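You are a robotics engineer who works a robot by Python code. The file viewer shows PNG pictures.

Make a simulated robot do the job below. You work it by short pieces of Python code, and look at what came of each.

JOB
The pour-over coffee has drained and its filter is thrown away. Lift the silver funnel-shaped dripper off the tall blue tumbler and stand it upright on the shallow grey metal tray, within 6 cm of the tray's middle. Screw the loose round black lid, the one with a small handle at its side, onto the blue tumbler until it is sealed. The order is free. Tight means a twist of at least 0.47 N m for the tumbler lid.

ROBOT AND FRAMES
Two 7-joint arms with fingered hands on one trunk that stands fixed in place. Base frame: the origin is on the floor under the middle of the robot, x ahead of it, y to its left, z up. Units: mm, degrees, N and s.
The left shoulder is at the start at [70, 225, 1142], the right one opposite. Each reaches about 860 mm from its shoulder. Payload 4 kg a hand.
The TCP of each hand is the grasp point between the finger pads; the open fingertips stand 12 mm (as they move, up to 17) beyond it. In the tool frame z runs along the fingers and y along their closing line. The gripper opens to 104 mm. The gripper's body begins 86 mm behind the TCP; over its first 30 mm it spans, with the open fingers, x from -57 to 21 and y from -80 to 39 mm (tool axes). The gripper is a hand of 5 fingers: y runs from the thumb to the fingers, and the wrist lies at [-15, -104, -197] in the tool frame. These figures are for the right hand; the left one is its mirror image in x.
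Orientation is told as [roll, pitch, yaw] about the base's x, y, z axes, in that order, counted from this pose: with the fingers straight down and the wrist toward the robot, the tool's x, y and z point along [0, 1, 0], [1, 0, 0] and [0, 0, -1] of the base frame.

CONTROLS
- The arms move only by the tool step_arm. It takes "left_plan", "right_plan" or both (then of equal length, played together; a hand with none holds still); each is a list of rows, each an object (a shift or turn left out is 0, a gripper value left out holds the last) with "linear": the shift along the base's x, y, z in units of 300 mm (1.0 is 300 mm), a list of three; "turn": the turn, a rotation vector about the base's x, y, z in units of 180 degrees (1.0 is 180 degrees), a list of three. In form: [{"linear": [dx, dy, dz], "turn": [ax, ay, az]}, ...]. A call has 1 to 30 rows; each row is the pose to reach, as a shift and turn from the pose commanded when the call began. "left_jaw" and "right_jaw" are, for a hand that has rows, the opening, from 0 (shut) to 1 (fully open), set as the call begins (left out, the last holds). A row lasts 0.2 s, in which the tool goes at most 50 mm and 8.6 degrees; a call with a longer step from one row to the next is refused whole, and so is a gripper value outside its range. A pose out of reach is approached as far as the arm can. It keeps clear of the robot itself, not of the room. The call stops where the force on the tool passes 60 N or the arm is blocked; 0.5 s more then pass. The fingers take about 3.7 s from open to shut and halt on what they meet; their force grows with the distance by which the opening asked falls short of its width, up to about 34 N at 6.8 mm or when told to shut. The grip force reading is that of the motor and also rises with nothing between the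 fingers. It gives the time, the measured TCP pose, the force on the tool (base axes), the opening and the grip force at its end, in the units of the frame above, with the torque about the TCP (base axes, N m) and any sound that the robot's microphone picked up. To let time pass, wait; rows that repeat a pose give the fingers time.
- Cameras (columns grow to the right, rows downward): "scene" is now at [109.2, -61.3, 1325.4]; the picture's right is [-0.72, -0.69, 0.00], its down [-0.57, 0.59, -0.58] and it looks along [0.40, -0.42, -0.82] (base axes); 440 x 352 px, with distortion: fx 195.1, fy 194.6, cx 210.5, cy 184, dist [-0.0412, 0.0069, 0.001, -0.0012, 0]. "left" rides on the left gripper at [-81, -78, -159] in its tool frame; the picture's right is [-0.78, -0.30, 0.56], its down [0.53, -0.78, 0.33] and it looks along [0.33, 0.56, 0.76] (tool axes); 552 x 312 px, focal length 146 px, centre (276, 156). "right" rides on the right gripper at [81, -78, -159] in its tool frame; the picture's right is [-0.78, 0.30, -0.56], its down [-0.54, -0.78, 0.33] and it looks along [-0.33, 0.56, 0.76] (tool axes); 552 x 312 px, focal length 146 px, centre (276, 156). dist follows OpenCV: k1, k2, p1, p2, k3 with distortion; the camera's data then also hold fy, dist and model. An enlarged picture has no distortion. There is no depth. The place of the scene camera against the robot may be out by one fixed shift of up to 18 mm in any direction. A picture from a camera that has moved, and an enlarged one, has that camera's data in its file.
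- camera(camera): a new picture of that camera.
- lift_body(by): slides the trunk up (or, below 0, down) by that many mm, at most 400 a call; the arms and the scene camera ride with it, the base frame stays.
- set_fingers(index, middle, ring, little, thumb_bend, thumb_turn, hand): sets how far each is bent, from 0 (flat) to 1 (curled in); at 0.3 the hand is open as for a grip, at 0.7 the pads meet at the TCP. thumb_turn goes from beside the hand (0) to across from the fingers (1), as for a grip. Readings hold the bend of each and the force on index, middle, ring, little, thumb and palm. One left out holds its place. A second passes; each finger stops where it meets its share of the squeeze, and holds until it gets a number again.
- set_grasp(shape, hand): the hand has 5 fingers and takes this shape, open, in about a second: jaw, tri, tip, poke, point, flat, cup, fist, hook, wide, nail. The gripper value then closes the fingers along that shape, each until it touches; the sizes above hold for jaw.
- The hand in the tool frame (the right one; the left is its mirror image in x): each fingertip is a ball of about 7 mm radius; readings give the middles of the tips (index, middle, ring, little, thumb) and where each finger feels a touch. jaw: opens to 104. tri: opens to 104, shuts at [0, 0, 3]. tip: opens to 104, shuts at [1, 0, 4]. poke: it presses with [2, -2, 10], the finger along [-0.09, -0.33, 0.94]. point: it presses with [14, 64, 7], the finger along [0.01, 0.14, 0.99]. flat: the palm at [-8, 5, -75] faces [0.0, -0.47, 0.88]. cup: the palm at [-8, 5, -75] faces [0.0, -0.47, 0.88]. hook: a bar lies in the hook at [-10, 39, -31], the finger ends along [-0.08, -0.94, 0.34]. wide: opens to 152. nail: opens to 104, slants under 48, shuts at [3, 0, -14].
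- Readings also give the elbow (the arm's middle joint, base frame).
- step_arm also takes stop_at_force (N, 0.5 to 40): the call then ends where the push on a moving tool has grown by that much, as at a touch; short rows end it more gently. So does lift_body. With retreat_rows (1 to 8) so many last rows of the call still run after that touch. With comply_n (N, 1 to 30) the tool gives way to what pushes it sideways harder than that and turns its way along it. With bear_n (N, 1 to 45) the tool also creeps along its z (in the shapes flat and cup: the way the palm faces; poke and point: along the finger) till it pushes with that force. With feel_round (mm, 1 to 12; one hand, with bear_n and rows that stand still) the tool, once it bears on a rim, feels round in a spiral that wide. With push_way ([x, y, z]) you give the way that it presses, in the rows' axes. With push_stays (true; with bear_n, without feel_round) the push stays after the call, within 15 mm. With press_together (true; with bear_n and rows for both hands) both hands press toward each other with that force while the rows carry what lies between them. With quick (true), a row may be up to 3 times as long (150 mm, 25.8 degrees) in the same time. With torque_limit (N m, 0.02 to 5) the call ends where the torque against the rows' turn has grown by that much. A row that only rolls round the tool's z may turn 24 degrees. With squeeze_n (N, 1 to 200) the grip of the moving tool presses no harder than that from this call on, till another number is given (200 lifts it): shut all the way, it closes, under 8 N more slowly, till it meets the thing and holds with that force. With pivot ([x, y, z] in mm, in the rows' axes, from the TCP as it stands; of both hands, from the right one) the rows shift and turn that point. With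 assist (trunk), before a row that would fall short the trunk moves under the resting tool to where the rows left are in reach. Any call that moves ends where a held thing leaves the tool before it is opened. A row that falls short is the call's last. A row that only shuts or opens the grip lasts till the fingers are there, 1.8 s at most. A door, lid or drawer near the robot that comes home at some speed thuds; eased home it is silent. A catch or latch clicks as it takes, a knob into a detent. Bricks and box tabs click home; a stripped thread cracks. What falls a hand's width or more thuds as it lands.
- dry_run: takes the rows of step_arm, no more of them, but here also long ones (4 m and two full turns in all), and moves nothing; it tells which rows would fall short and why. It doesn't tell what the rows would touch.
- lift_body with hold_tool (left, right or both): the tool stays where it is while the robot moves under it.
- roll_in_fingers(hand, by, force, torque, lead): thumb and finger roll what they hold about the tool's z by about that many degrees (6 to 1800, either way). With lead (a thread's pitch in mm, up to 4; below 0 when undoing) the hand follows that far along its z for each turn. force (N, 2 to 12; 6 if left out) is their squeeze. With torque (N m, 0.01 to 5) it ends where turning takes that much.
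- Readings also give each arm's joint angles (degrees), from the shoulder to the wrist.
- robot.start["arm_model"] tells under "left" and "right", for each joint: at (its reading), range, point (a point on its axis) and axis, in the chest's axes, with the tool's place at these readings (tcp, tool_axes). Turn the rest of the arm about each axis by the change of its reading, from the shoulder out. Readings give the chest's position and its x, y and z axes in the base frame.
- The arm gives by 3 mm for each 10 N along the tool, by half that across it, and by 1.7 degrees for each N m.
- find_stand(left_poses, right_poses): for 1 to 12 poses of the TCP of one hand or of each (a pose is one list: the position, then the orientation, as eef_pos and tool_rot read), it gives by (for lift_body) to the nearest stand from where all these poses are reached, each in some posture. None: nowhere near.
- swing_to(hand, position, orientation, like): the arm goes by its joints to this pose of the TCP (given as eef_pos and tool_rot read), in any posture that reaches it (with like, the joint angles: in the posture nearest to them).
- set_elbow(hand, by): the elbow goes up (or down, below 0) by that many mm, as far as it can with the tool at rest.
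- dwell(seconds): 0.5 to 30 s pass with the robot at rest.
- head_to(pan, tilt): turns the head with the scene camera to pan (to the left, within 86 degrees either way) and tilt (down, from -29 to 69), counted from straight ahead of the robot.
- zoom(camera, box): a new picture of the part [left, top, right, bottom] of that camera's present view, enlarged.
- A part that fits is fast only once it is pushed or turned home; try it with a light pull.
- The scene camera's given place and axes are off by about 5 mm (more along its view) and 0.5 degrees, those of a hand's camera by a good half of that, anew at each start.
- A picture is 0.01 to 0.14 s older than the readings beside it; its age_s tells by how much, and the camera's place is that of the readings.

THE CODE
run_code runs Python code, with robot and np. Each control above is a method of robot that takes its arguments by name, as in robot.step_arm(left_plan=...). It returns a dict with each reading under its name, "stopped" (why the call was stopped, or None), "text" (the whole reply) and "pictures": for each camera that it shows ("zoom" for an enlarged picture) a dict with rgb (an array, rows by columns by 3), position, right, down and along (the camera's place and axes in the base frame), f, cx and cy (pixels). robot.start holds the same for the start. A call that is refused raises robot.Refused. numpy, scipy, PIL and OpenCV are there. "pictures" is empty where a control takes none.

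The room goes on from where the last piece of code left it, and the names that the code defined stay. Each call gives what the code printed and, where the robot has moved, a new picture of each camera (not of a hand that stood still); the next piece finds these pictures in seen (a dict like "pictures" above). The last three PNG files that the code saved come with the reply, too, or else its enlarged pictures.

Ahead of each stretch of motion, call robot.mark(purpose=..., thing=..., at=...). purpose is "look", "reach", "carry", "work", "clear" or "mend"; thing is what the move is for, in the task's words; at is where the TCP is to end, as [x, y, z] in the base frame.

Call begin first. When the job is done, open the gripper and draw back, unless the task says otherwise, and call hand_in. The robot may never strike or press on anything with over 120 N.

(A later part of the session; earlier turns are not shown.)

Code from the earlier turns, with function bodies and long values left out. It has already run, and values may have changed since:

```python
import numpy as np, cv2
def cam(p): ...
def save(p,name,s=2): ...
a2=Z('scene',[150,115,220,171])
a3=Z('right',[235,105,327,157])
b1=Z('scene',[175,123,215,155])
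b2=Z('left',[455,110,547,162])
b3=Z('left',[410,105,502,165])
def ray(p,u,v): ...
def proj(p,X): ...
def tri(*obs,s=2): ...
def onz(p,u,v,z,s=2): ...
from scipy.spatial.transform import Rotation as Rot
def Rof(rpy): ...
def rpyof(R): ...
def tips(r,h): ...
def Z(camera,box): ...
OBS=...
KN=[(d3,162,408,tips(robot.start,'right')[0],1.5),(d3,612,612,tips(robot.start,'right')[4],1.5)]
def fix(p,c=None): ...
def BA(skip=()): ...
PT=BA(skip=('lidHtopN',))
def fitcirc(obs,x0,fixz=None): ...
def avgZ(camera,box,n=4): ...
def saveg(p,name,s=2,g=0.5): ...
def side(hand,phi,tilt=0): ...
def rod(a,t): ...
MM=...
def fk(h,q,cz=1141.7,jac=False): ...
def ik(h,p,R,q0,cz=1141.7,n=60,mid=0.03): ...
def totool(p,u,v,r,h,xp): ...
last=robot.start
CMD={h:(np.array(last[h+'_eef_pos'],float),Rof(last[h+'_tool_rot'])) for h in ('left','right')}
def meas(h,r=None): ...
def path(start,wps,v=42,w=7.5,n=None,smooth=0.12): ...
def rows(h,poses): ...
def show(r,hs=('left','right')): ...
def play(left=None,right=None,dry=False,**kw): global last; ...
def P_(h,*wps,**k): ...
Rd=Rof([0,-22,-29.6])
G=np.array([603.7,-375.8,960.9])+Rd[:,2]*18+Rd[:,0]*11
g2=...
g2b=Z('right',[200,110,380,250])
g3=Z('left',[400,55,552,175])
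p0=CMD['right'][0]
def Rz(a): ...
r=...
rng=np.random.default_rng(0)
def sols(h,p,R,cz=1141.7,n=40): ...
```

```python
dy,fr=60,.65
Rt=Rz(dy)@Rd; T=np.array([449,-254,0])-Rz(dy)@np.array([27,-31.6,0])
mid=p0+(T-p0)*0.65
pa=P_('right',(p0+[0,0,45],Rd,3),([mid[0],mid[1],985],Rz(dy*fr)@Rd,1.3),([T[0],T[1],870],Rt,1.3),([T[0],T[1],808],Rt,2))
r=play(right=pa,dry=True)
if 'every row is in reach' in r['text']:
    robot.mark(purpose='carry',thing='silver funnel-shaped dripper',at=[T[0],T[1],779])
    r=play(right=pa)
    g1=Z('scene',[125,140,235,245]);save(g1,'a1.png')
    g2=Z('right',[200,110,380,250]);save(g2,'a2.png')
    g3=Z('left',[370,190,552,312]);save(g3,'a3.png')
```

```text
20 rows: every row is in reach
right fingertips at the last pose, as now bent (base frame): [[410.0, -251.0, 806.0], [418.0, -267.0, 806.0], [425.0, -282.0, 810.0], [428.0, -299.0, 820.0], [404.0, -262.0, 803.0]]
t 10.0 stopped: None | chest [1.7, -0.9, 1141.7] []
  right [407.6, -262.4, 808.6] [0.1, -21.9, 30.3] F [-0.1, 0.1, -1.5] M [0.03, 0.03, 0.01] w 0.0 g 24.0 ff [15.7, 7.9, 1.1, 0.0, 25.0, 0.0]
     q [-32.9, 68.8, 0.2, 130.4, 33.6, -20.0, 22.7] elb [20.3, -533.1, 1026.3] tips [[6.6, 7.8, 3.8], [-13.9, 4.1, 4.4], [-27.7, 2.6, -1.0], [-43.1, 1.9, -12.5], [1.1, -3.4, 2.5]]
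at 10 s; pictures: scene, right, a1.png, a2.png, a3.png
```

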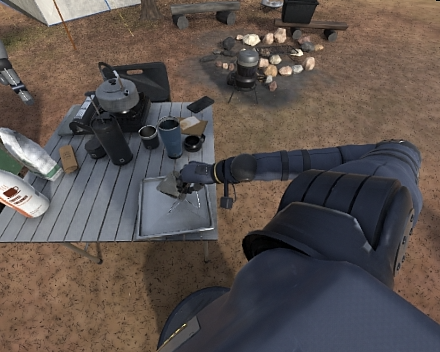

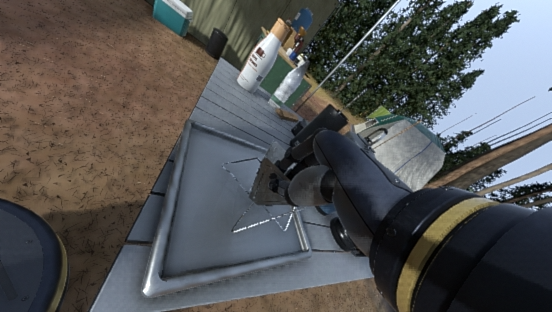

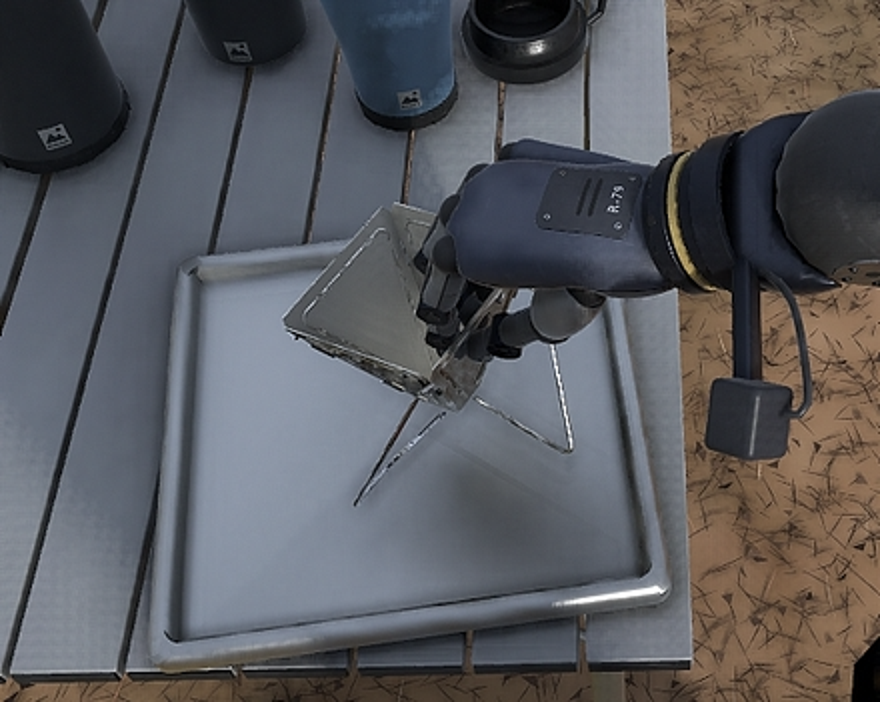

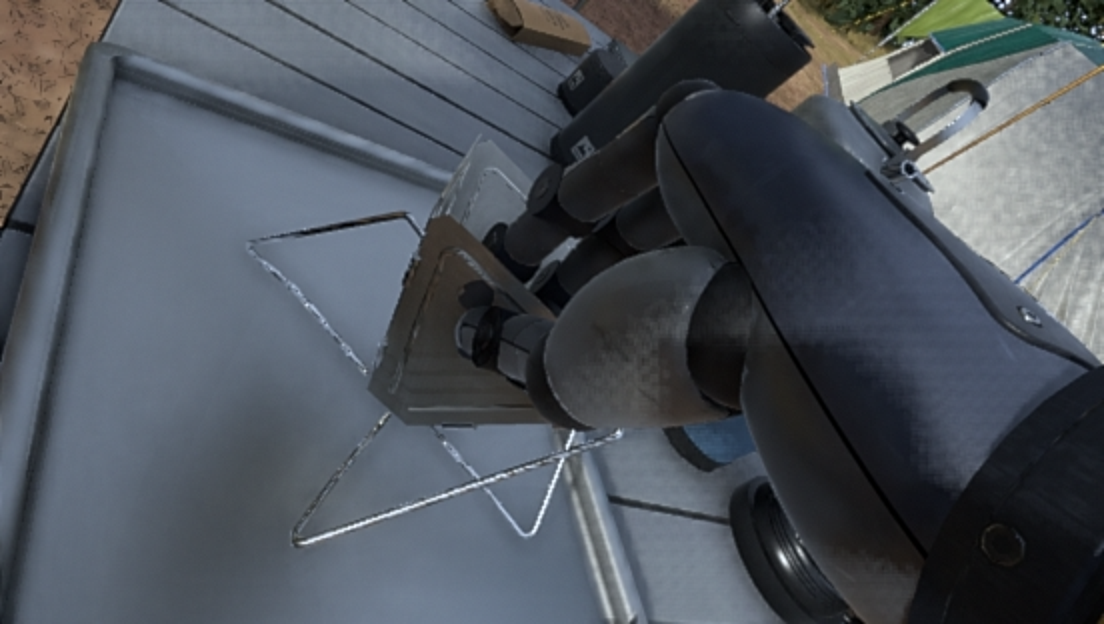

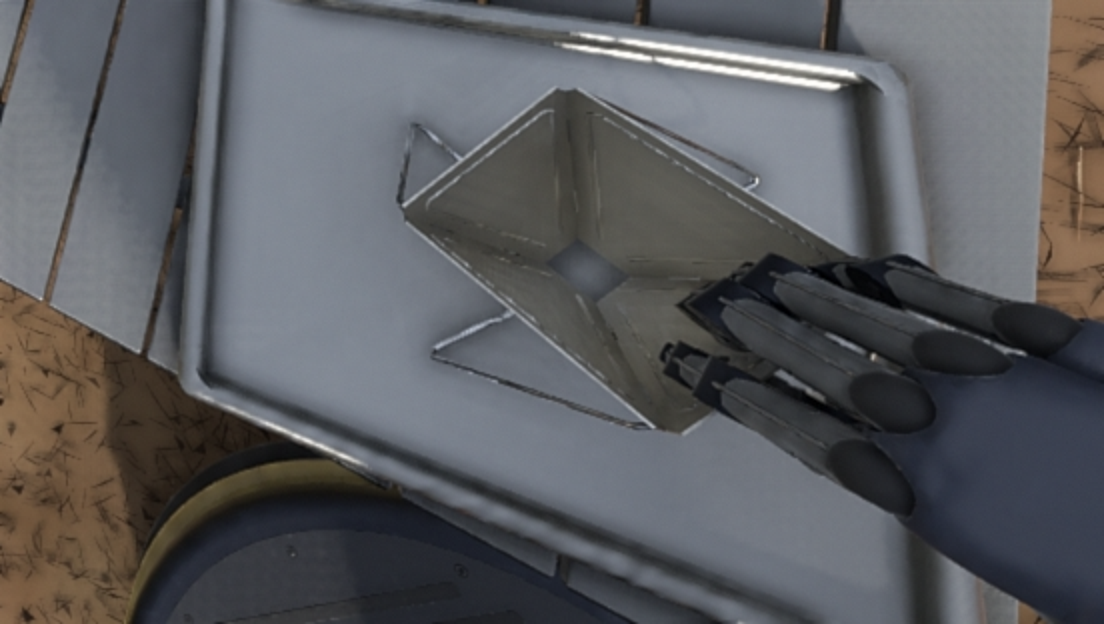

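```python
def T3(*o): return tri(*[(fix(p),u,v) for p,u,v in o])
A={'L1':T3((g1,570,451),(g2,295,543)),'L3':T3((g1,355,505),(g2,248,243),(g3,433,354)),'L2':T3((g2,528,535),(g3,758,180))}
for k,v in A.items(): print(k,v)
a,b,c=A['L1'][0],A['L2'][0],A['L3'][0]
n=np.cross(b-a,c-a);n/=np.linalg.norm(n);n*=np.sign(n[2]);print(n,np.degrees(np.arccos(n[2])),(b+c)/2,np.linalg.norm(b-c),np.linalg.norm(a-b))
```

```text
L1 (array([ 356.6, -273.5,  748. ]), [array([-0.1,  0.1, -0.1]), array([ 0.1, -0.1,  0.1])])
L3 (array([ 419.6, -181.1,  732.7]), [array([ 0. ,  0.1, -0. ]), array([ 0.1, -0.3, -0. ]), array([-0.2,  0.2,  0. ])])
L2 (array([ 446.6, -336.9,  727.9]), [array([-0. , -0.6,  0.2]), array([ 0. ,  0.6, -0.2])])
[0.224 0.009 0.975] 12.944278530647582 [ 433.1 -259.   730.3] 158.19506945540368 111.90875747679445
at 10 s; pictures: none, as the robot has not moved
```

```python
ax=np.cross(n,[0,0,1]);Rl=Rot.from_rotvec(ax/np.linalg.norm(ax)*np.radians(13)).as_matrix()@Rt
pa=P_('right',([T[0],T[1]+4,790],Rl,1.3),([T[0],T[1]+4,770],Rl,6))
r=play(right=pa,dry=True)
if 'every row is in reach' in r['text']:
    robot.mark(purpose='carry',thing='silver funnel-shaped dripper',at=[T[0],T[1]+4,777])
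    r=play(right=pa,stop_at_force=2.5)
    g1=Z('scene',[125,140,235,245]);save(g1,'a1.png')
    g2=Z('right',[200,110,380,250]);save(g2,'a2.png')
    g3=Z('left',[370,190,552,312]);save(g3,'a3.png')
```

```text
8 rows: every row is in reach
right fingertips at the last pose, as now bent (base frame): [[412.0, -247.0, 770.0], [419.0, -266.0, 770.0], [422.0, -280.0, 775.0], [423.0, -295.0, 786.0], [405.0, -257.0, 766.0]]
t 12.1 stopped: stopped in row 7 (right hand): the force on the tool changed by as much as was asked; the commanded pose now lies on the row's line, as far along as the tool got | chest [1.5, -0.8, 1141.6] []
  right [408.3, -256.8, 782.3] [-7.3, -33.1, 33.7] F [0.3, -0.2, -0.3] M [0.02, 0.03, -0.01] w 0.0 g 23.8 ff [16.0, 8.5, 1.3, 0.0, 25.8, 0.1]
     q [-36.1, 54.9, -1.8, 125.3, 21.2, -6.9, 14.3] elb [-27.0, -492.6, 976.7] tips [[6.6, 7.8, 3.8], [-14.2, 3.7, 4.2], [-26.7, 2.2, -1.5], [-43.1, 1.9, -12.5], [-0.6, -4.3, 3.4]]
at 12 s; pictures: scene, right, a1.png, a2.png, a3.png
```

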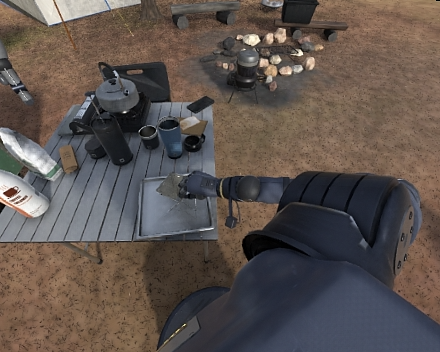

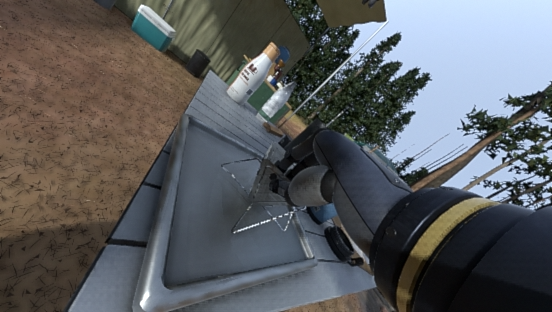

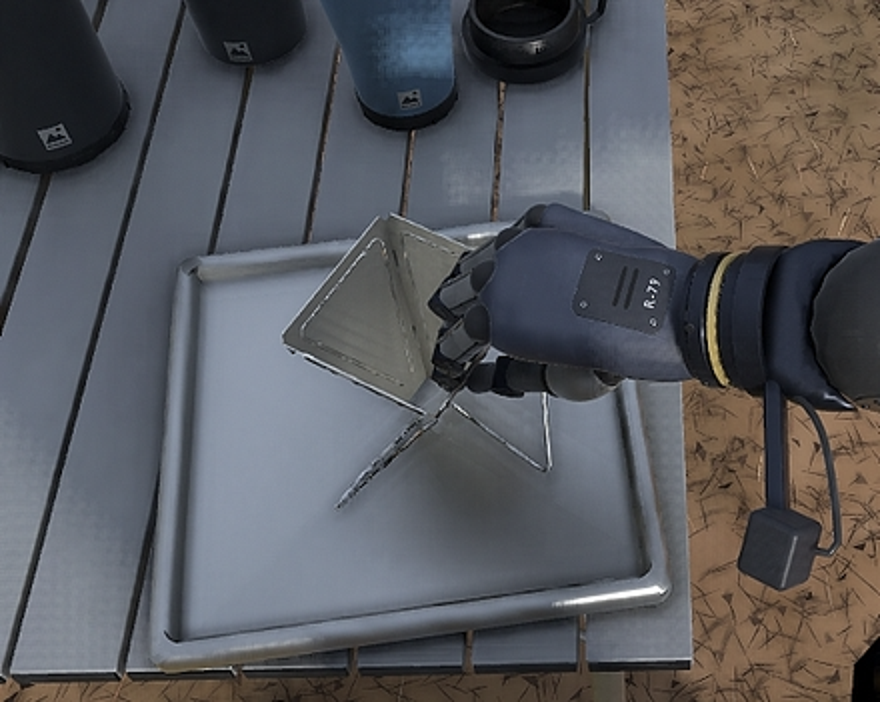

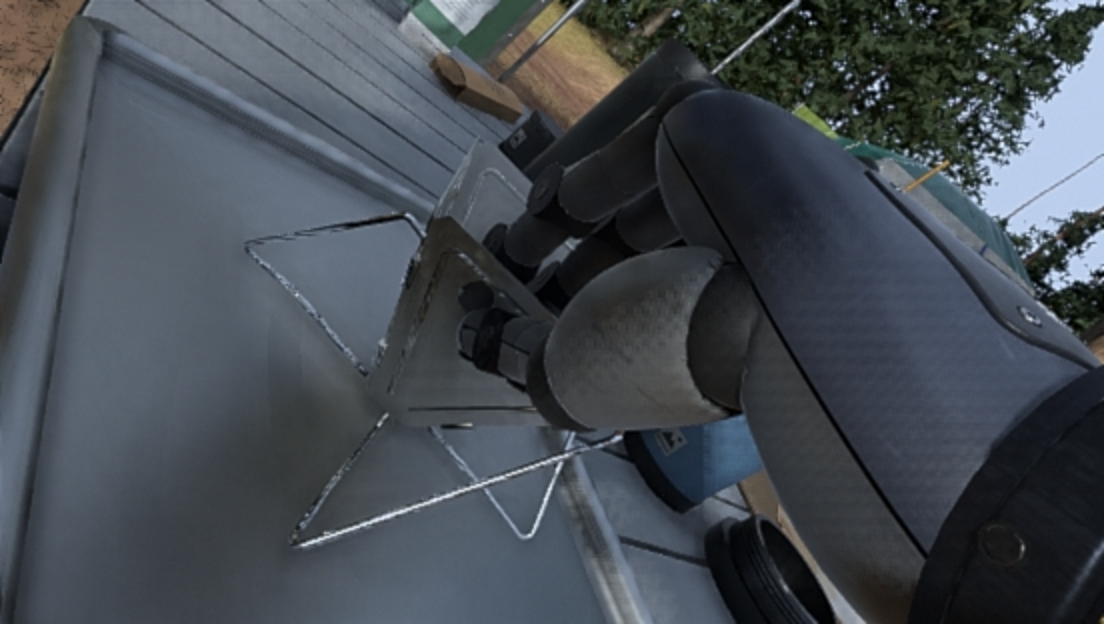

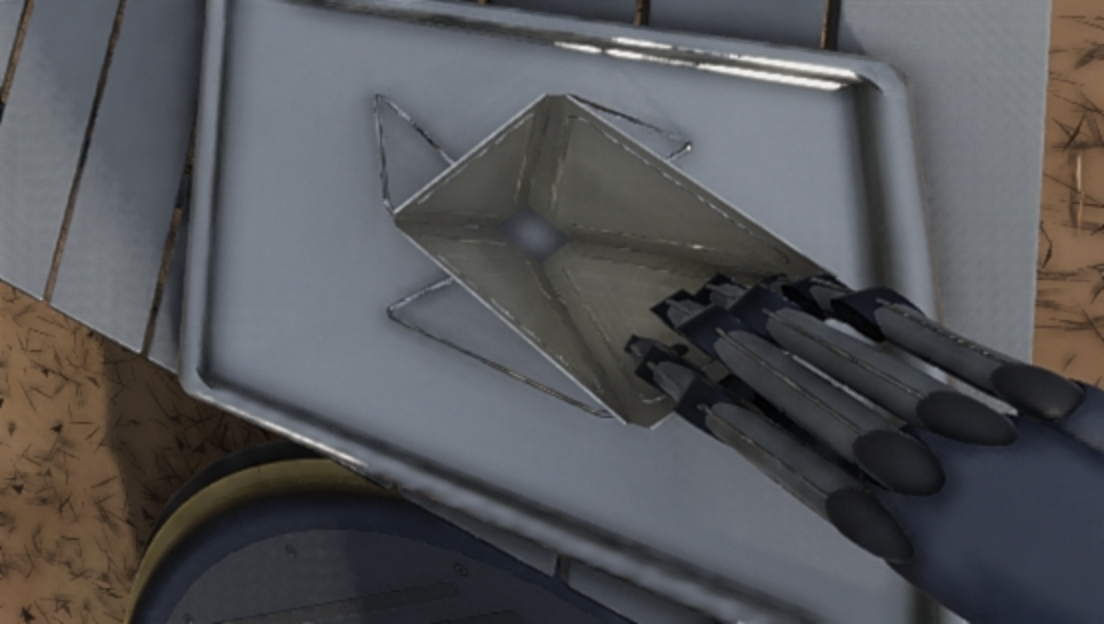

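```python
A={'L1':T3((g1,547,470),(g2,294,544)),'L3':T3((g1,336,509),(g2,245,245),(g3,390,313)),'L2':T3((g2,526,538),(g3,690,144))}
for k,v in A.items(): print(k,v)
h1=Z('right',[305,205,385,275]);saveg(h1,'a1.png',g=.55)
h2=Z('scene',[150,110,215,162]);saveg(h2,'a2.png',g=.6)
h3=Z('left',[415,95,540,166]);saveg(h3,'a3.png',g=.6)
```

```text
L1 (array([ 373.8, -270.1,  708.1]), [array([-0.2,  0.4, -0.2]), array([ 0.2, -0.4,  0.2])])
L3 (array([ 435.8, -176.6,  709.9]), [array([-0.6,  0.2, -0.4]), array([ 0.4, -0.4,  0.4]), array([ 0.2,  0.2, -0. ])])
L2 (array([ 464.2, -333.5,  709.5]), [array([-0.1, -0.6,  0.2]), array([ 0.1,  0.6, -0.2])])
at 12 s; pictures: a1.png, a2.png, a3.png
```

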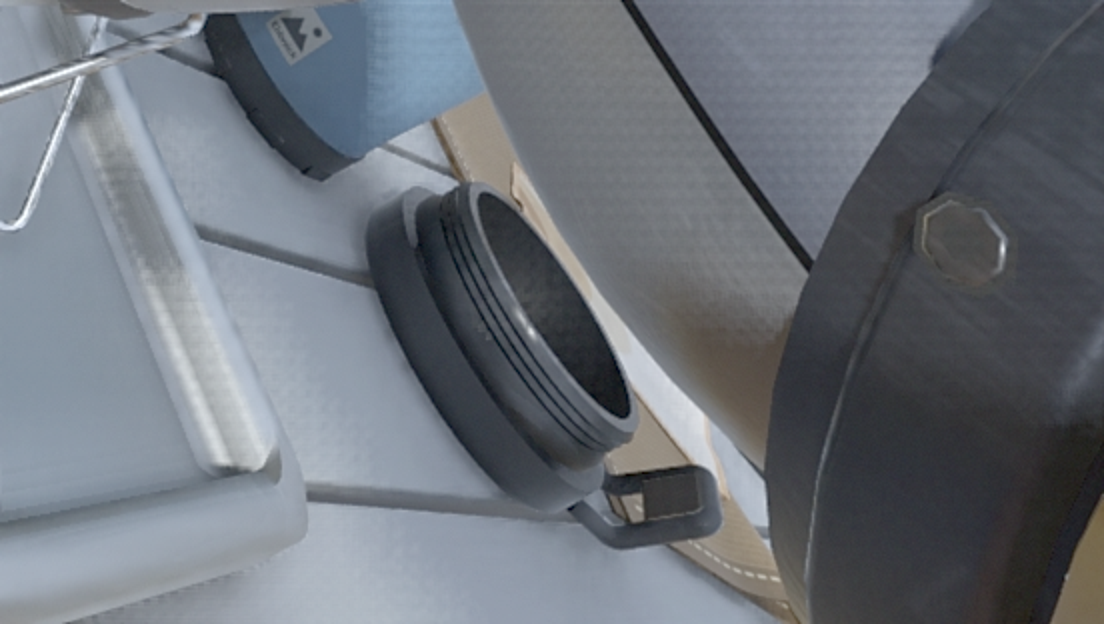

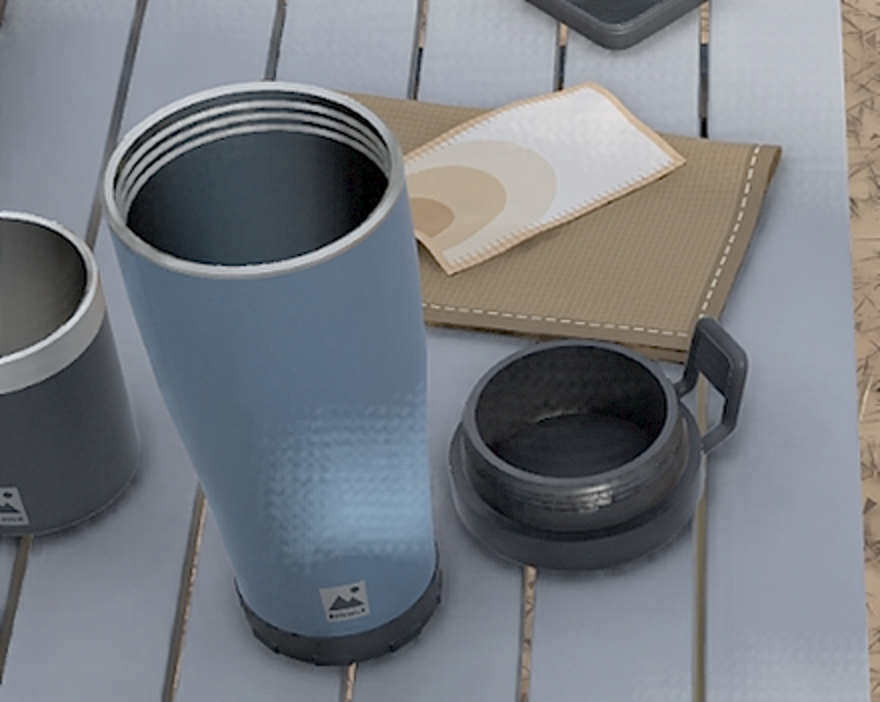

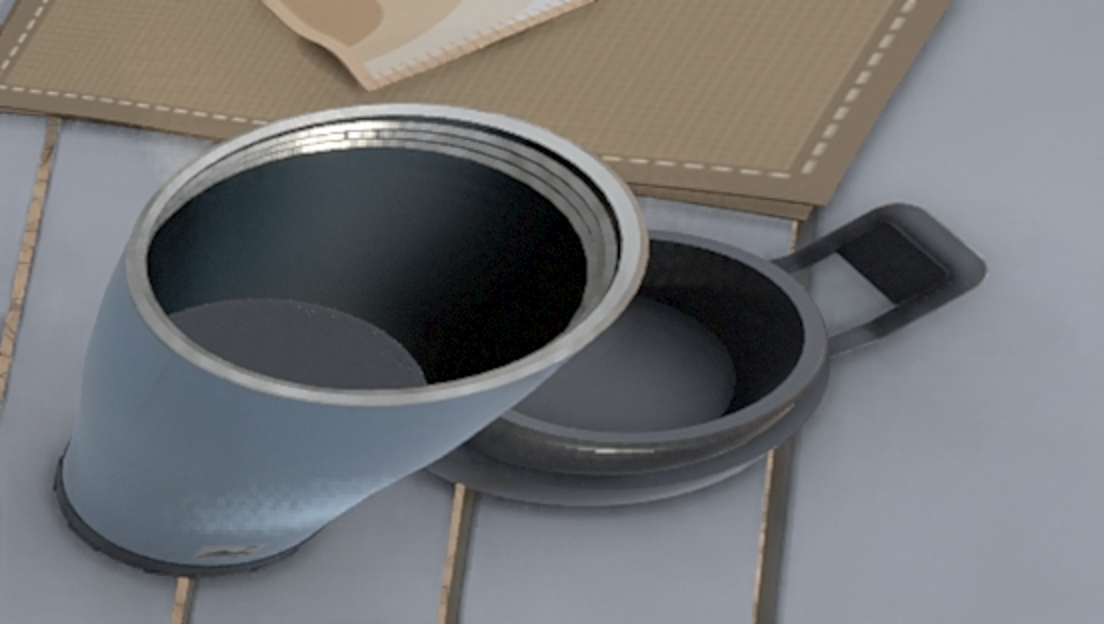

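```python
OBS['logo']+= [(h1,299,33),(h2,345,602),(h3,227,552)]
OBS['L1b']=[(g1,547,470),(g2,294,544)];OBS['L3b']=[(g1,336,509),(g2,245,245),(g3,390,313)];OBS['L2b']=[(g2,526,538),(g3,690,144)]
OBS['patch']=[(h2,449,274),(h3,371,91),(a3,511,303),(b1,183,160)]
PT=BA(skip=('lidHtopN','trayFL','trayFR','trayNL','trayNR','L2','L2b'))
print('rim outer',fitcirc([(h2,[(104,205),(125,250),(180,274),(240,279),(310,266),(375,228),(405,170),(385,122),(330,90),(270,81),(200,94),(135,140)]),(h3,[(125,258),(150,325),(250,384),(400,406),(520,378),(610,322),(648,240),(600,160),(500,114),(400,102),(270,120),(165,180)]),(a3,[(283,10),(320,70),(380,122),(450,137),(500,105),(511,60)])],[643,-399,870,42]))
print('base bottom',fitcirc([(a2,[(240,535),(280,555),(330,557),(380,535),(408,497)]),(b3,[(190,480),(240,545),(340,579),(440,566)]),(a3,[(99,265),(125,315),(180,346),(220,342)]),(h1,[(208,45),(235,105),(275,152),(315,179)])],[643,-399,700,35]))
print('plug top outer',fitcirc([(b1,[(205,390),(240,463),(300,497),(380,506),(470,485),(535,435),(557,375),(520,305),(460,275),(390,265),(300,283),(235,330)]),(a3,[(306,375),(320,338),(365,320),(420,345),(460,400),(466,445),(445,480),(405,492),(350,465),(315,420)]),(h3,[(660,230),(750,252),(810,295),(827,345),(780,402),(700,435),(620,444),(530,430)]),(h1,[(470,185),(468,220),(500,305),(560,390),(625,432),(637,410),(610,335),(560,260),(505,198)])],[590,-470,735,35]))
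print('flange top',fitcirc([(b1,[(184,460),(215,535),(290,585),(380,598),(480,575),(560,520),(597,445),(575,380)]),(a3,[(272,375),(280,440),(320,495),(380,523),(300,335)]),(b2,[(648,330),(590,410),(480,465),(350,487)]),(h1,[(403,205),(410,245),(415,187),(585,492)])],[590,-470,715,42]))
print('flange bot',fitcirc([(b1,[(200,555),(240,605),(300,635),(380,645),(470,627),(550,580),(595,515)]),(a3,[(251,410),(265,465),(305,515),(360,538)]),(h1,[(366,240),(378,300),(420,385),(480,465),(540,510)])],[590,-470,700,42]))
print('htop',T3((h1,718,500),(h2,727,337),(h3,948,232)),'hbendN',T3((h1,618,540),(h2,728,425),(h3,880,328)))
# tumbler profile from its outline
def prof(p,u,v,c):
    o,d=ray(fix(p),u/2,v/2);t=((c-o[:2])@d[:2])/(d[:2]@d[:2]);X=o+d*t;return round(X[2]),round(np.linalg.norm(X[:2]-c),1)
print([prof(h2,u,v,np.array([642.7,-398.6])) for u,v in [(122,290),(160,400),(200,490),(232,570),(416,240),(426,340),(429,440),(435,540)]])
```

```text
scene [  7.116 -12.707   2.18   -0.183  -0.064  -0.017]
right [-2.266  1.182  0.302 -0.092 -0.168 -0.317]
left [-0.206 -2.028 -3.522  0.048  0.094 -0.095]
cost 9.040242024821598
L1 [ 581.3 -353.   869. ] [np.float64(0.3), np.float64(0.2), np.float64(0.3), np.float64(0.6), np.float64(0.4)]
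L3 [ 691.9 -334.4  870.1] [np.float64(0.4), np.float64(0.4), np.float64(0.0), np.float64(0.1)]
logo [ 617.2 -382.7  732.1] [np.float64(0.6), np.float64(0.1), np.float64(0.4), np.float64(0.1), np.float64(0.2), np.float64(0.1), np.float64(0.4)]
farL [ 707.7 -386.8  958.6] [np.float64(0.1), np.float64(0.4), np.float64(0.2)]
farR [ 665.1 -458.8  959.4] [np.float64(0.2), np.float64(0.1), np.float64(0.1)]
rightF [ 659.1 -460.8  958.7] [np.float64(0.4), np.float64(0.4), np.float64(0.0)]
rightN [ 586.9 -419.2  958.9] [np.float64(0.1), np.float64(0.1)]
nearR [ 585.1 -412.7  958.5] [np.float64(0.1), np.float64(0.1)]
nearL [ 626.4 -340.   959.1] [np.float64(0.4), np.float64(0.4), np.float64(0.1)]
leftN [ 631.2 -338.6  959.7] [np.float64(0.4), np.float64(0.4)]
leftF [ 705.  -379.8  959.3] [np.float64(0.2), np.float64(0.2), np.float64(0.1)]
riv1 [ 620.7 -362.3  942.7] [np.float64(0.1), np.float64(0.1)]
riv4 [ 601.5 -397.   942. ] [np.float64(0.0), np.float64(0.0)]
tableC [ 248.4 -250.2  696.3] [np.float64(0.1), np.float64(0.1)]
clothFR [ 698.8 -662.4  710.7] [np.float64(0.0), np.float64(0.0)]
L1b [ 372.3 -269.   710.9] [np.float64(0.2), np.float64(0.2)]
L3b [ 436.7 -176.2  709.4] [np.float64(0.5), np.float64(0.4), np.float64(0.4)]
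patch [ 736.4 -527.6  708.1] [np.float64(0.2), np.float64(0.2), np.float64(0.0), np.float64(0.1)]
rim outer (array([ 646.2, -399.9,  868.1,   42.6]), np.float64(2.91))
base bottom (array([ 645. , -399.4,  702.8,   32. ]), np.float64(1.41))
plug top outer (array([ 627.5, -489.7,  734.8,   36.5]), np.float64(7.79))
flange top (array([ 627.8, -490. ,  717.7,   43. ]), np.float64(1.16))
flange bot (array([ 628.1, -489.5,  702.5,   42.2]), np.float64(1.47))
htop (array([ 613.1, -548.6,  740.2]), [array([-0.5, -0.6, -0.2]), array([ 0.7, -0. ,  0.6]), array([-0.2,  0.6, -0.5])]) hbendN (array([ 601.8, -537.6,  714.3]), [array([-0.2, -0.3,  0.1]), array([ 0.1, -0.2,  0.2]), array([ 0.1,  0.5, -0.3])])
[(843, np.float64(43.6)), (801, np.float64(41.4)), (763, np.float64(36.9)), (727, np.float64(33.6)), (843, np.float64(41.2)), (806, np.float64(39.6)), (767, np.float64(35.6)), (724, np.float64(32.3))]
at 12 s; pictures: none, as the robot has not moved
```

```python
p,R=CMD['right'];up=p-R[:,2]*45+[0,0,15]
robot.mark(purpose='clear',thing='silver funnel-shaped dripper',at=up.tolist())
r=play(right=[CMD['right']]+P_('right',(up,R,2)),right_jaw=0.28)
Rlid=Rof([0,0,5]);LID=np.array([627.5,-489.7])
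pa=P_('right',([440,-400,860],Rof([-3,-15,20])),([540,-510,825],Rlid),([*LID,785],Rlid,1.5))
r=play(right=pa,dry=True)
if 'every row is in reach' in r['text'] and not last['stopped']:
    robot.mark(purpose='reach',thing='round black lid',at=[*LID,730])
    r=play(right=pa,right_jaw=0.92)
    i1=Z('right',[190,130,350,240]);saveg(i1,'a1.png',g=.6)
    i2=Z('scene',[130,100,230,240]);saveg(i2,'a2.png',g=.7)
    i3=Z('left',[415,95,552,172]);saveg(i3,'a3.png',g=.6)
```

```text
t 14.8 stopped: None | chest [1.8, -0.9, 1141.6] []
  right [383.9, -266.2, 834.2] [-7.2, -32.9, 33.7] F [0.4, -0.2, 0.0] M [-0.06, 0.02, -0.02] w 29.4 g 0.0 ff [0.0, 0.0, 0.0, 0.1, 0.0, 0.0]
     q [-51.3, 58.3, 14.8, 134.8, 24.2, -8.4, 17.1] elb [-50.3, -511.1, 1019.3] tips [[5.6, 22.1, 3.7], [-10.9, 22.2, 4.1], [-26.9, 21.2, -0.9], [-42.9, 24.0, -12.1], [0.3, -22.8, 3.0]]
13 rows: every row is in reach
right fingertips at the last pose, as now bent (base frame): [[648.0, -482.0, 781.0], [649.0, -499.0, 781.0], [651.0, -515.0, 785.0], [654.0, -530.0, 797.0], [604.0, -492.0, 781.0]]
t 18.9 stopped: None | chest [1.8, -0.8, 1141.4] []
  right [627.8, -490.1, 784.3] [0.1, -0.2, 4.9] F [0.4, 1.2, 0.0] M [0.01, -0.01, 0.02] w 95.6 g 0.2 ff [0.1, 0.0, 0.1, 0.0, 0.1, 0.1]
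     q [35.9, 48.1, -20.4, 65.0, 58.4, -58.2, -12.9] elb [217.6, -464.0, 970.6] tips [[5.8, 54.7, 4.0], [-10.5, 55.3, 3.7], [-27.8, 56.2, 0.2], [-41.6, 52.5, -16.9], [0.1, -56.5, 2.9]]
at 19 s; pictures: scene, right, a1.png, a2.png, a3.png
```

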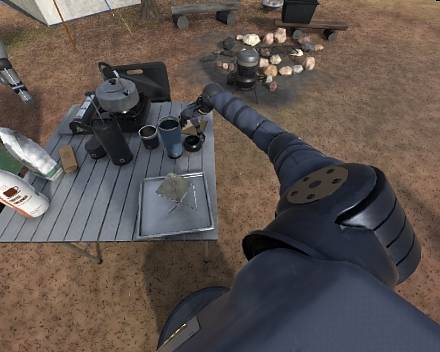

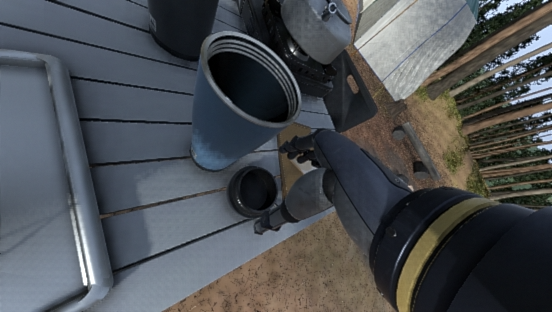

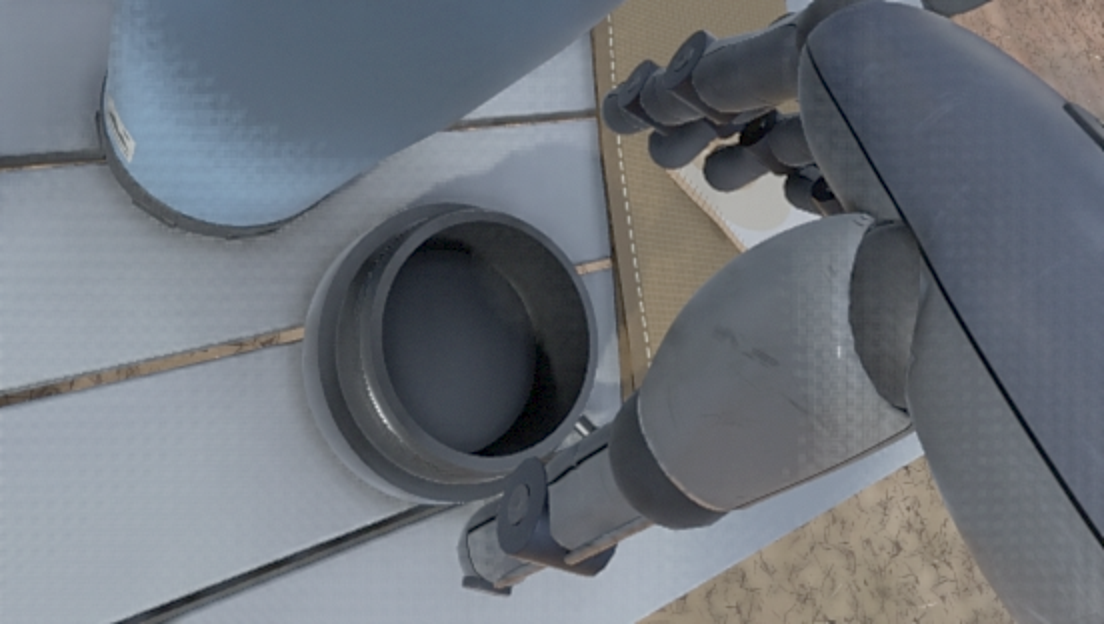

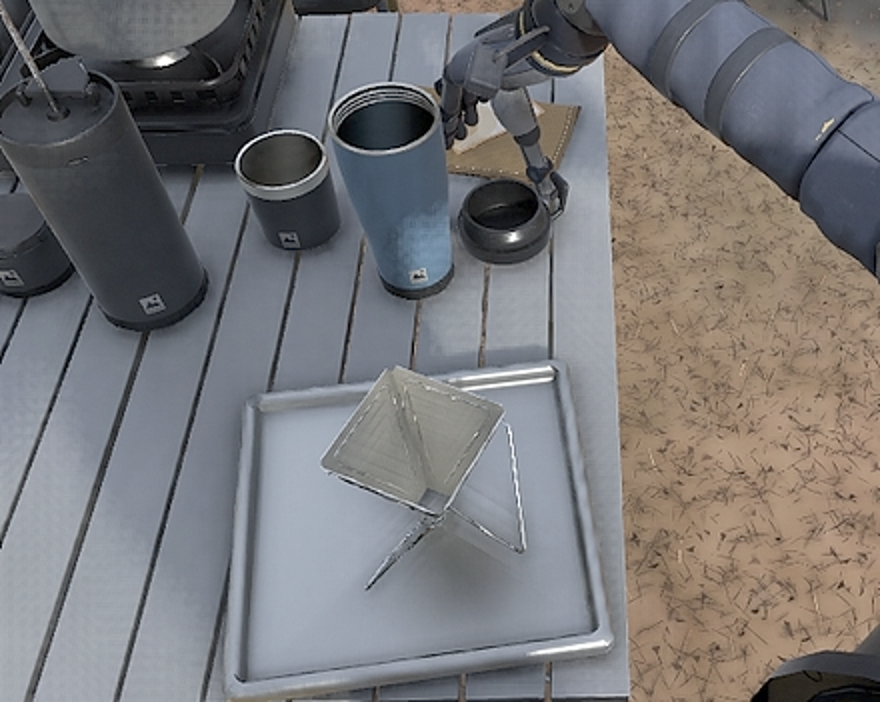

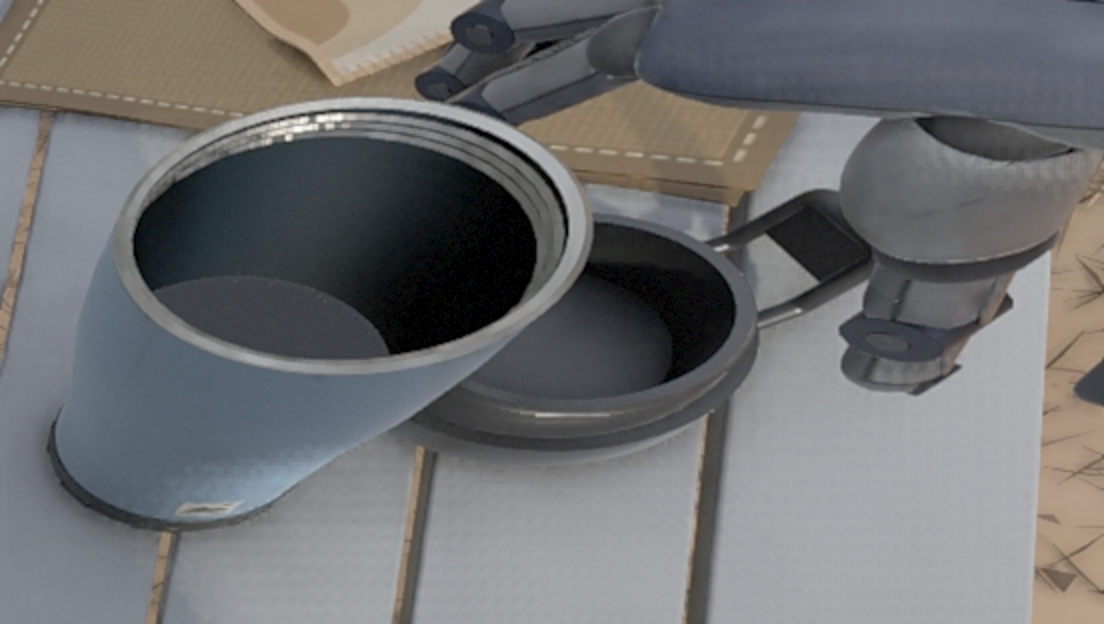

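```python
tp=tips(last,'right')
print(proj(fix(i1),tp)*2, proj(fix(i3),tp[4])*2, proj(fix(i2),tp[4])*2)
KN+=[(i1,625,112,tp[0],.8),(i1,671,147,tp[1],.8),(i1,727,170,tp[2],.8),(i3,884,364,tp[4],1.5)]
OBS['logo']+=[(i1,119,131)]
i4=Z('right',[175,20,345,140]);saveg(i4,'a1.png',g=.7)
i5=Z('scene',[175,110,215,155]);saveg(i5,'a2.png',g=.7)
PT=BA(skip=('lidHtopN','trayFL','trayFR','trayNL','trayNR','L2','L2b'))
def fitcirc2(obs,x0):
    x,m=fitcirc(obs,x0);print(x,m)
    for p,pts in obs:
        print('    ',p['name'],[round(float(np.hypot(*(onz(fix(p),u,v,x[2])[:2]-x[:2]))-x[3]),1) for u,v in pts])
    return x
fitcirc2([(b1,[(205,390),(240,463),(300,497),(380,506),(470,485),(535,435),(557,375),(520,305),(460,275),(390,265),(300,283),(235,330)]),(a3,[(306,375),(320,338),(365,320),(420,345),(460,400),(466,445),(445,480),(405,492),(350,465),(315,420)]),(h3,[(660,230),(750,252),(810,295),(827,345),(780,402),(700,435),(620,444),(530,430)]),(h1,[(470,185),(468,220),(500,305),(560,390),(625,432),(637,410),(610,335),(560,260),(505,198)]),(i1,[(370,330),(390,262),(450,213),(520,222),(580,280),(597,345),(580,412),(480,471),(420,447),(382,392)])],[590,-470,735,35])
fitcirc2([(b1,[(224,390),(255,455),(310,484),(380,492),(460,474),(520,428),(540,375),(505,312),(455,286),(390,277),(305,294),(248,338)]),(h1,[(478,200),(510,285),(560,362),(620,417),(630,400),(605,335),(550,255)]),(i1,[(382,330),(402,267),(452,224),(515,231),(572,286),(589,345),(570,410),(485,457),(425,433),(393,386)])],[590,-470,735,35])
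```

```text
[[627.825 112.319]
 [673.958 143.211]
 [728.502 170.231]
 [806.751 189.167]
 [494.888 553.952]] [[898.144 361.255]] [[547.666 192.02 ]]
scene [  6.201 -12.535   1.689  -0.15    0.023   0.057]
right [-1.989  0.403 -0.003 -0.2   -0.123 -0.283]
left [-0.764 -2.311 -3.933  0.105  0.138 -0.091]
cost 13.327633338002189
L1 [ 581.6 -353.6  869.1] [np.float64(0.3), np.float64(0.3), np.float64(0.4), np.float64(0.6), np.float64(0.7)]
L3 [ 692.5 -335.2  869.9] [np.float64(0.4), np.float64(0.3), np.float64(0.1), np.float64(0.2)]
logo [ 617.7 -383.7  731.8] [np.float64(0.5), np.float64(0.2), np.float64(0.4), np.float64(0.6), np.float64(0.2), np.float64(0.2), np.float64(0.5), np.float64(1.1)]
farL [ 708.2 -387.6  958.7] [np.float64(0.1), np.float64(0.4), np.float64(0.3)]
farR [ 665.4 -459.6  959.6] [np.float64(0.1), np.float64(0.1), np.float64(0.1)]
rightF [ 659.3 -461.6  959. ] [np.float64(0.4), np.float64(0.5), np.float64(0.1)]
rightN [ 587.1 -419.9  959.2] [np.float64(0.0), np.float64(0.0)]
nearR [ 585.2 -413.3  958.9] [np.float64(0.1), np.float64(0.1)]
nearL [ 626.7 -340.6  959.3] [np.float64(0.4), np.float64(0.4), np.float64(0.1)]
leftN [ 631.7 -339.2  959.7] [np.float64(0.4), np.float64(0.4)]
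leftF [ 705.5 -380.7  959.4] [np.float64(0.2), np.float64(0.2), np.float64(0.1)]
riv1 [ 621.2 -363.   942.8] [np.float64(0.1), np.float64(0.1)]
riv4 [ 601.8 -397.7  942.1] [np.float64(0.0), np.float64(0.0)]
tableC [ 248.7 -250.3  695.8] [np.float64(0.1), np.float64(0.1)]
clothFR [ 699.2 -664.2  710.3] [np.float64(0.0), np.float64(0.0)]
L1b [ 372.3 -269.   711.4] [np.float64(0.2), np.float64(0.2)]
L3b [ 436.9 -176.3  709.9] [np.float64(0.5), np.float64(0.5), np.float64(0.6)]
patch [ 736.9 -529.   707.8] [np.float64(0.2), np.float64(0.2), np.float64(0.1), np.float64(0.2)]
[ 627.6 -490.7  735.    36.2] 8.0
     scene [-0.3, -0.7, -0.5, -1.0, -1.0, -0.8, 0.0, 0.6, 0.4, 0.4, -0.1, -1.1]
     right [0.0, 0.2, -0.5, -2.5, -2.0, -0.7, -0.6, -0.1, -1.3, -0.5]
     left [-0.7, -0.1, 0.3, 0.7, -0.2, -0.4, 0.0, -0.4]
     right [-0.1, 1.3, 7.9, 5.4, -2.3, 0.7, 6.6, 4.2, 2.0]
     right [-1.7, -1.3, -0.2, -1.0, -0.8, -0.7, -1.3, -1.2, -1.2, -1.9]
[ 627.  -490.4  736.5   31.7] 2.52
     scene [0.2, 0.7, 0.7, 0.6, 0.5, 0.4, 0.9, 0.7, 0.4, 0.1, -0.1, -0.7]
     right [0.8, -1.0, -1.1, -1.1, -0.2, 1.0, -2.6]
     right [-0.3, -0.3, 1.1, 0.0, -0.3, 0.4, -0.3, -0.5, -0.3, -0.6]
at 19 s; pictures: a1.png, a2.png
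```

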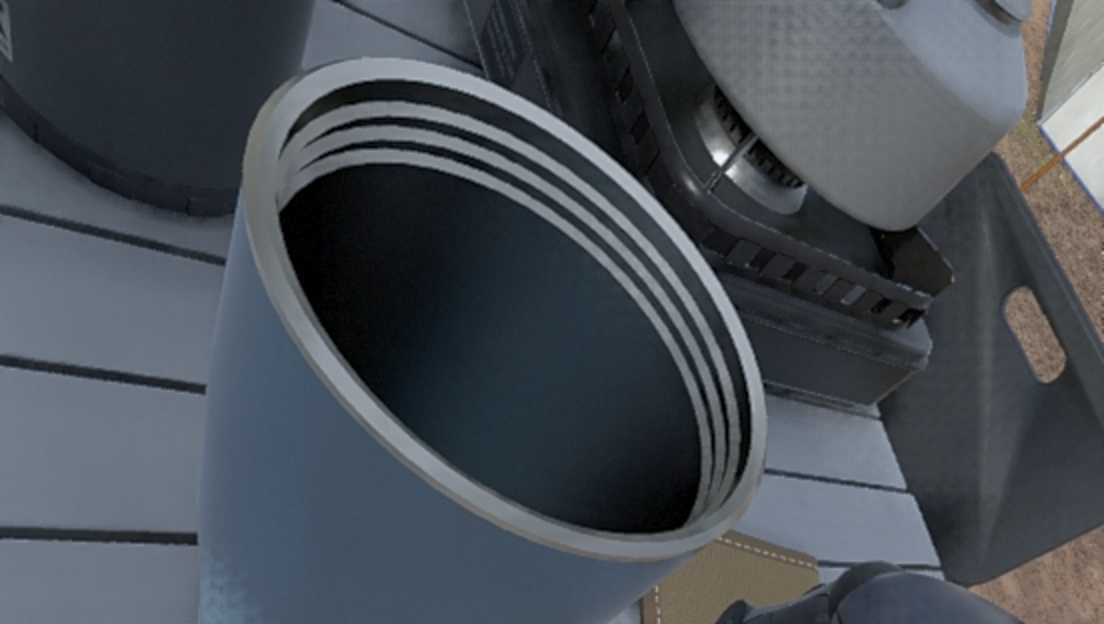

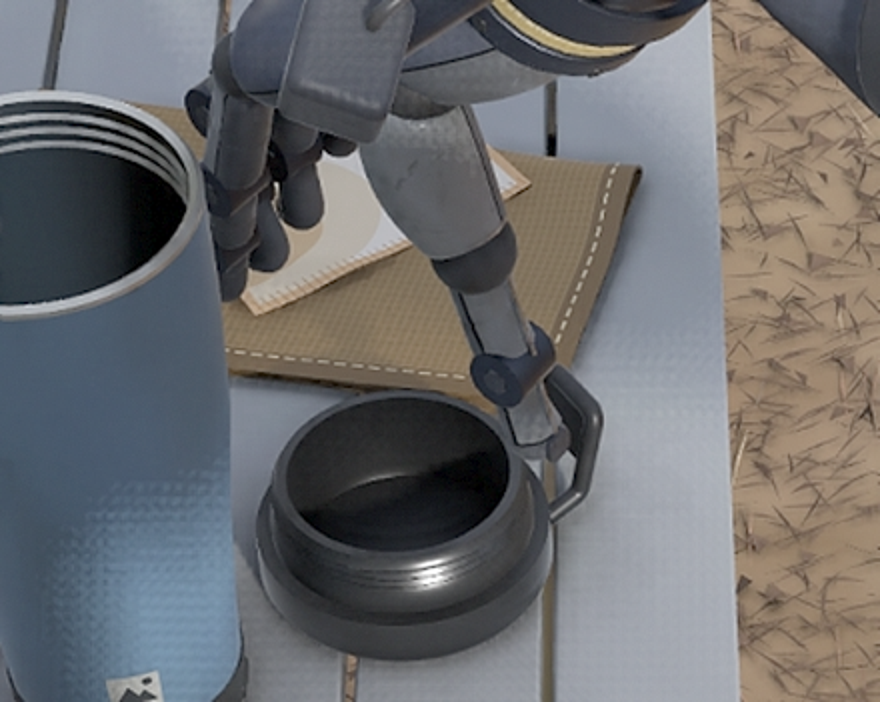

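```python
TUM=fitcirc2([(h2,[(104,205),(385,122),(330,90),(270,81),(200,94),(135,140),(405,170)]),(h3,[(125,258),(648,240),(600,160),(500,114),(400,102),(270,120),(165,180)]),(i4,[(262,125),(310,72),(380,57),(480,78),(600,148),(700,252),(755,365),(762,460),(720,530),(640,557),(540,535),(440,478),(340,390),(275,285),(255,200)])],[643,-399,870,42])
G=np.array([627.0,-489.5,731.8])
robot.mark(purpose='reach',thing='round black lid',at=G.tolist())
r=play(right=P_('right',(G,Rlid,3)),right_jaw=0.84)
if not r['stopped'] and np.linalg.norm(r['right_contact_force'])<3:
    r=play(right=[CMD['right']]*2,right_jaw=0.52,squeeze_n=18)
print(r.get('right_touch'))
j1=Z('right',[200,120,360,240]);saveg(j1,'a1.png',g=.6)
j2=Z('scene',[170,115,225,160]);saveg(j2,'a2.png',g=.7)
```

```text
[ 647.  -401.3  869.1   41.8] 3.09
     scene [0.3, 0.0, 0.1, 0.6, -0.3, -3.2, 0.6]
     left [1.1, 0.6, -0.0, -0.3, -0.2, 0.6, 0.5]
     right [-0.6, -0.4, -0.2, 0.4, 1.0, 1.0, -0.5, -1.0, -0.7, 0.4, 0.4, 0.1, 0.5, -0.0, -0.7]
t 20.3 stopped: None | chest [1.6, -0.8, 1141.4] []
  right [626.5, -488.1, 730.9] [0.1, -0.3, 4.9] F [0.5, 0.5, -0.2] M [0.03, 0.01, 0.0] w 85.8 g 0.0 ff [0.1, 0.0, 0.0, 0.1, 0.1, 0.0]
     q [33.9, 44.7, -20.7, 58.8, 58.6, -52.0, -17.4] elb [219.3, -451.2, 950.8] tips [[5.6, 50.5, 3.3], [-10.7, 50.3, 3.8], [-27.7, 51.8, 0.6], [-42.2, 51.0, -17.1], [-0.3, -51.0, 2.7]]
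t 21.5 stopped: None | chest [1.7, -0.8, 1141.4] []
  right [626.7, -488.2, 731.3] [0.1, -0.3, 4.9] F [-0.7, -0.1, -0.6] M [0.01, 0.01, 0.0] w 63.9 g 18.1 ff [9.3, 5.6, 0.5, 0.0, 14.8, 0.0]
     q [33.9, 44.7, -20.7, 58.8, 58.6, -52.0, -17.4] elb [219.3, -451.2, 950.8] tips [[5.6, 40.9, 3.9], [-12.2, 41.0, 4.1], [-27.7, 36.7, -0.1], [-43.1, 37.0, -12.3], [0.4, -38.6, 2.9]]
[[6.3, 37.0, 4.6], [-10.3, 35.9, 3.8], [-23.1, 31.9, -0.4], None, [-0.8, -32.8, 3.3]]
at 22 s; pictures: scene, right, a1.png, a2.png
```

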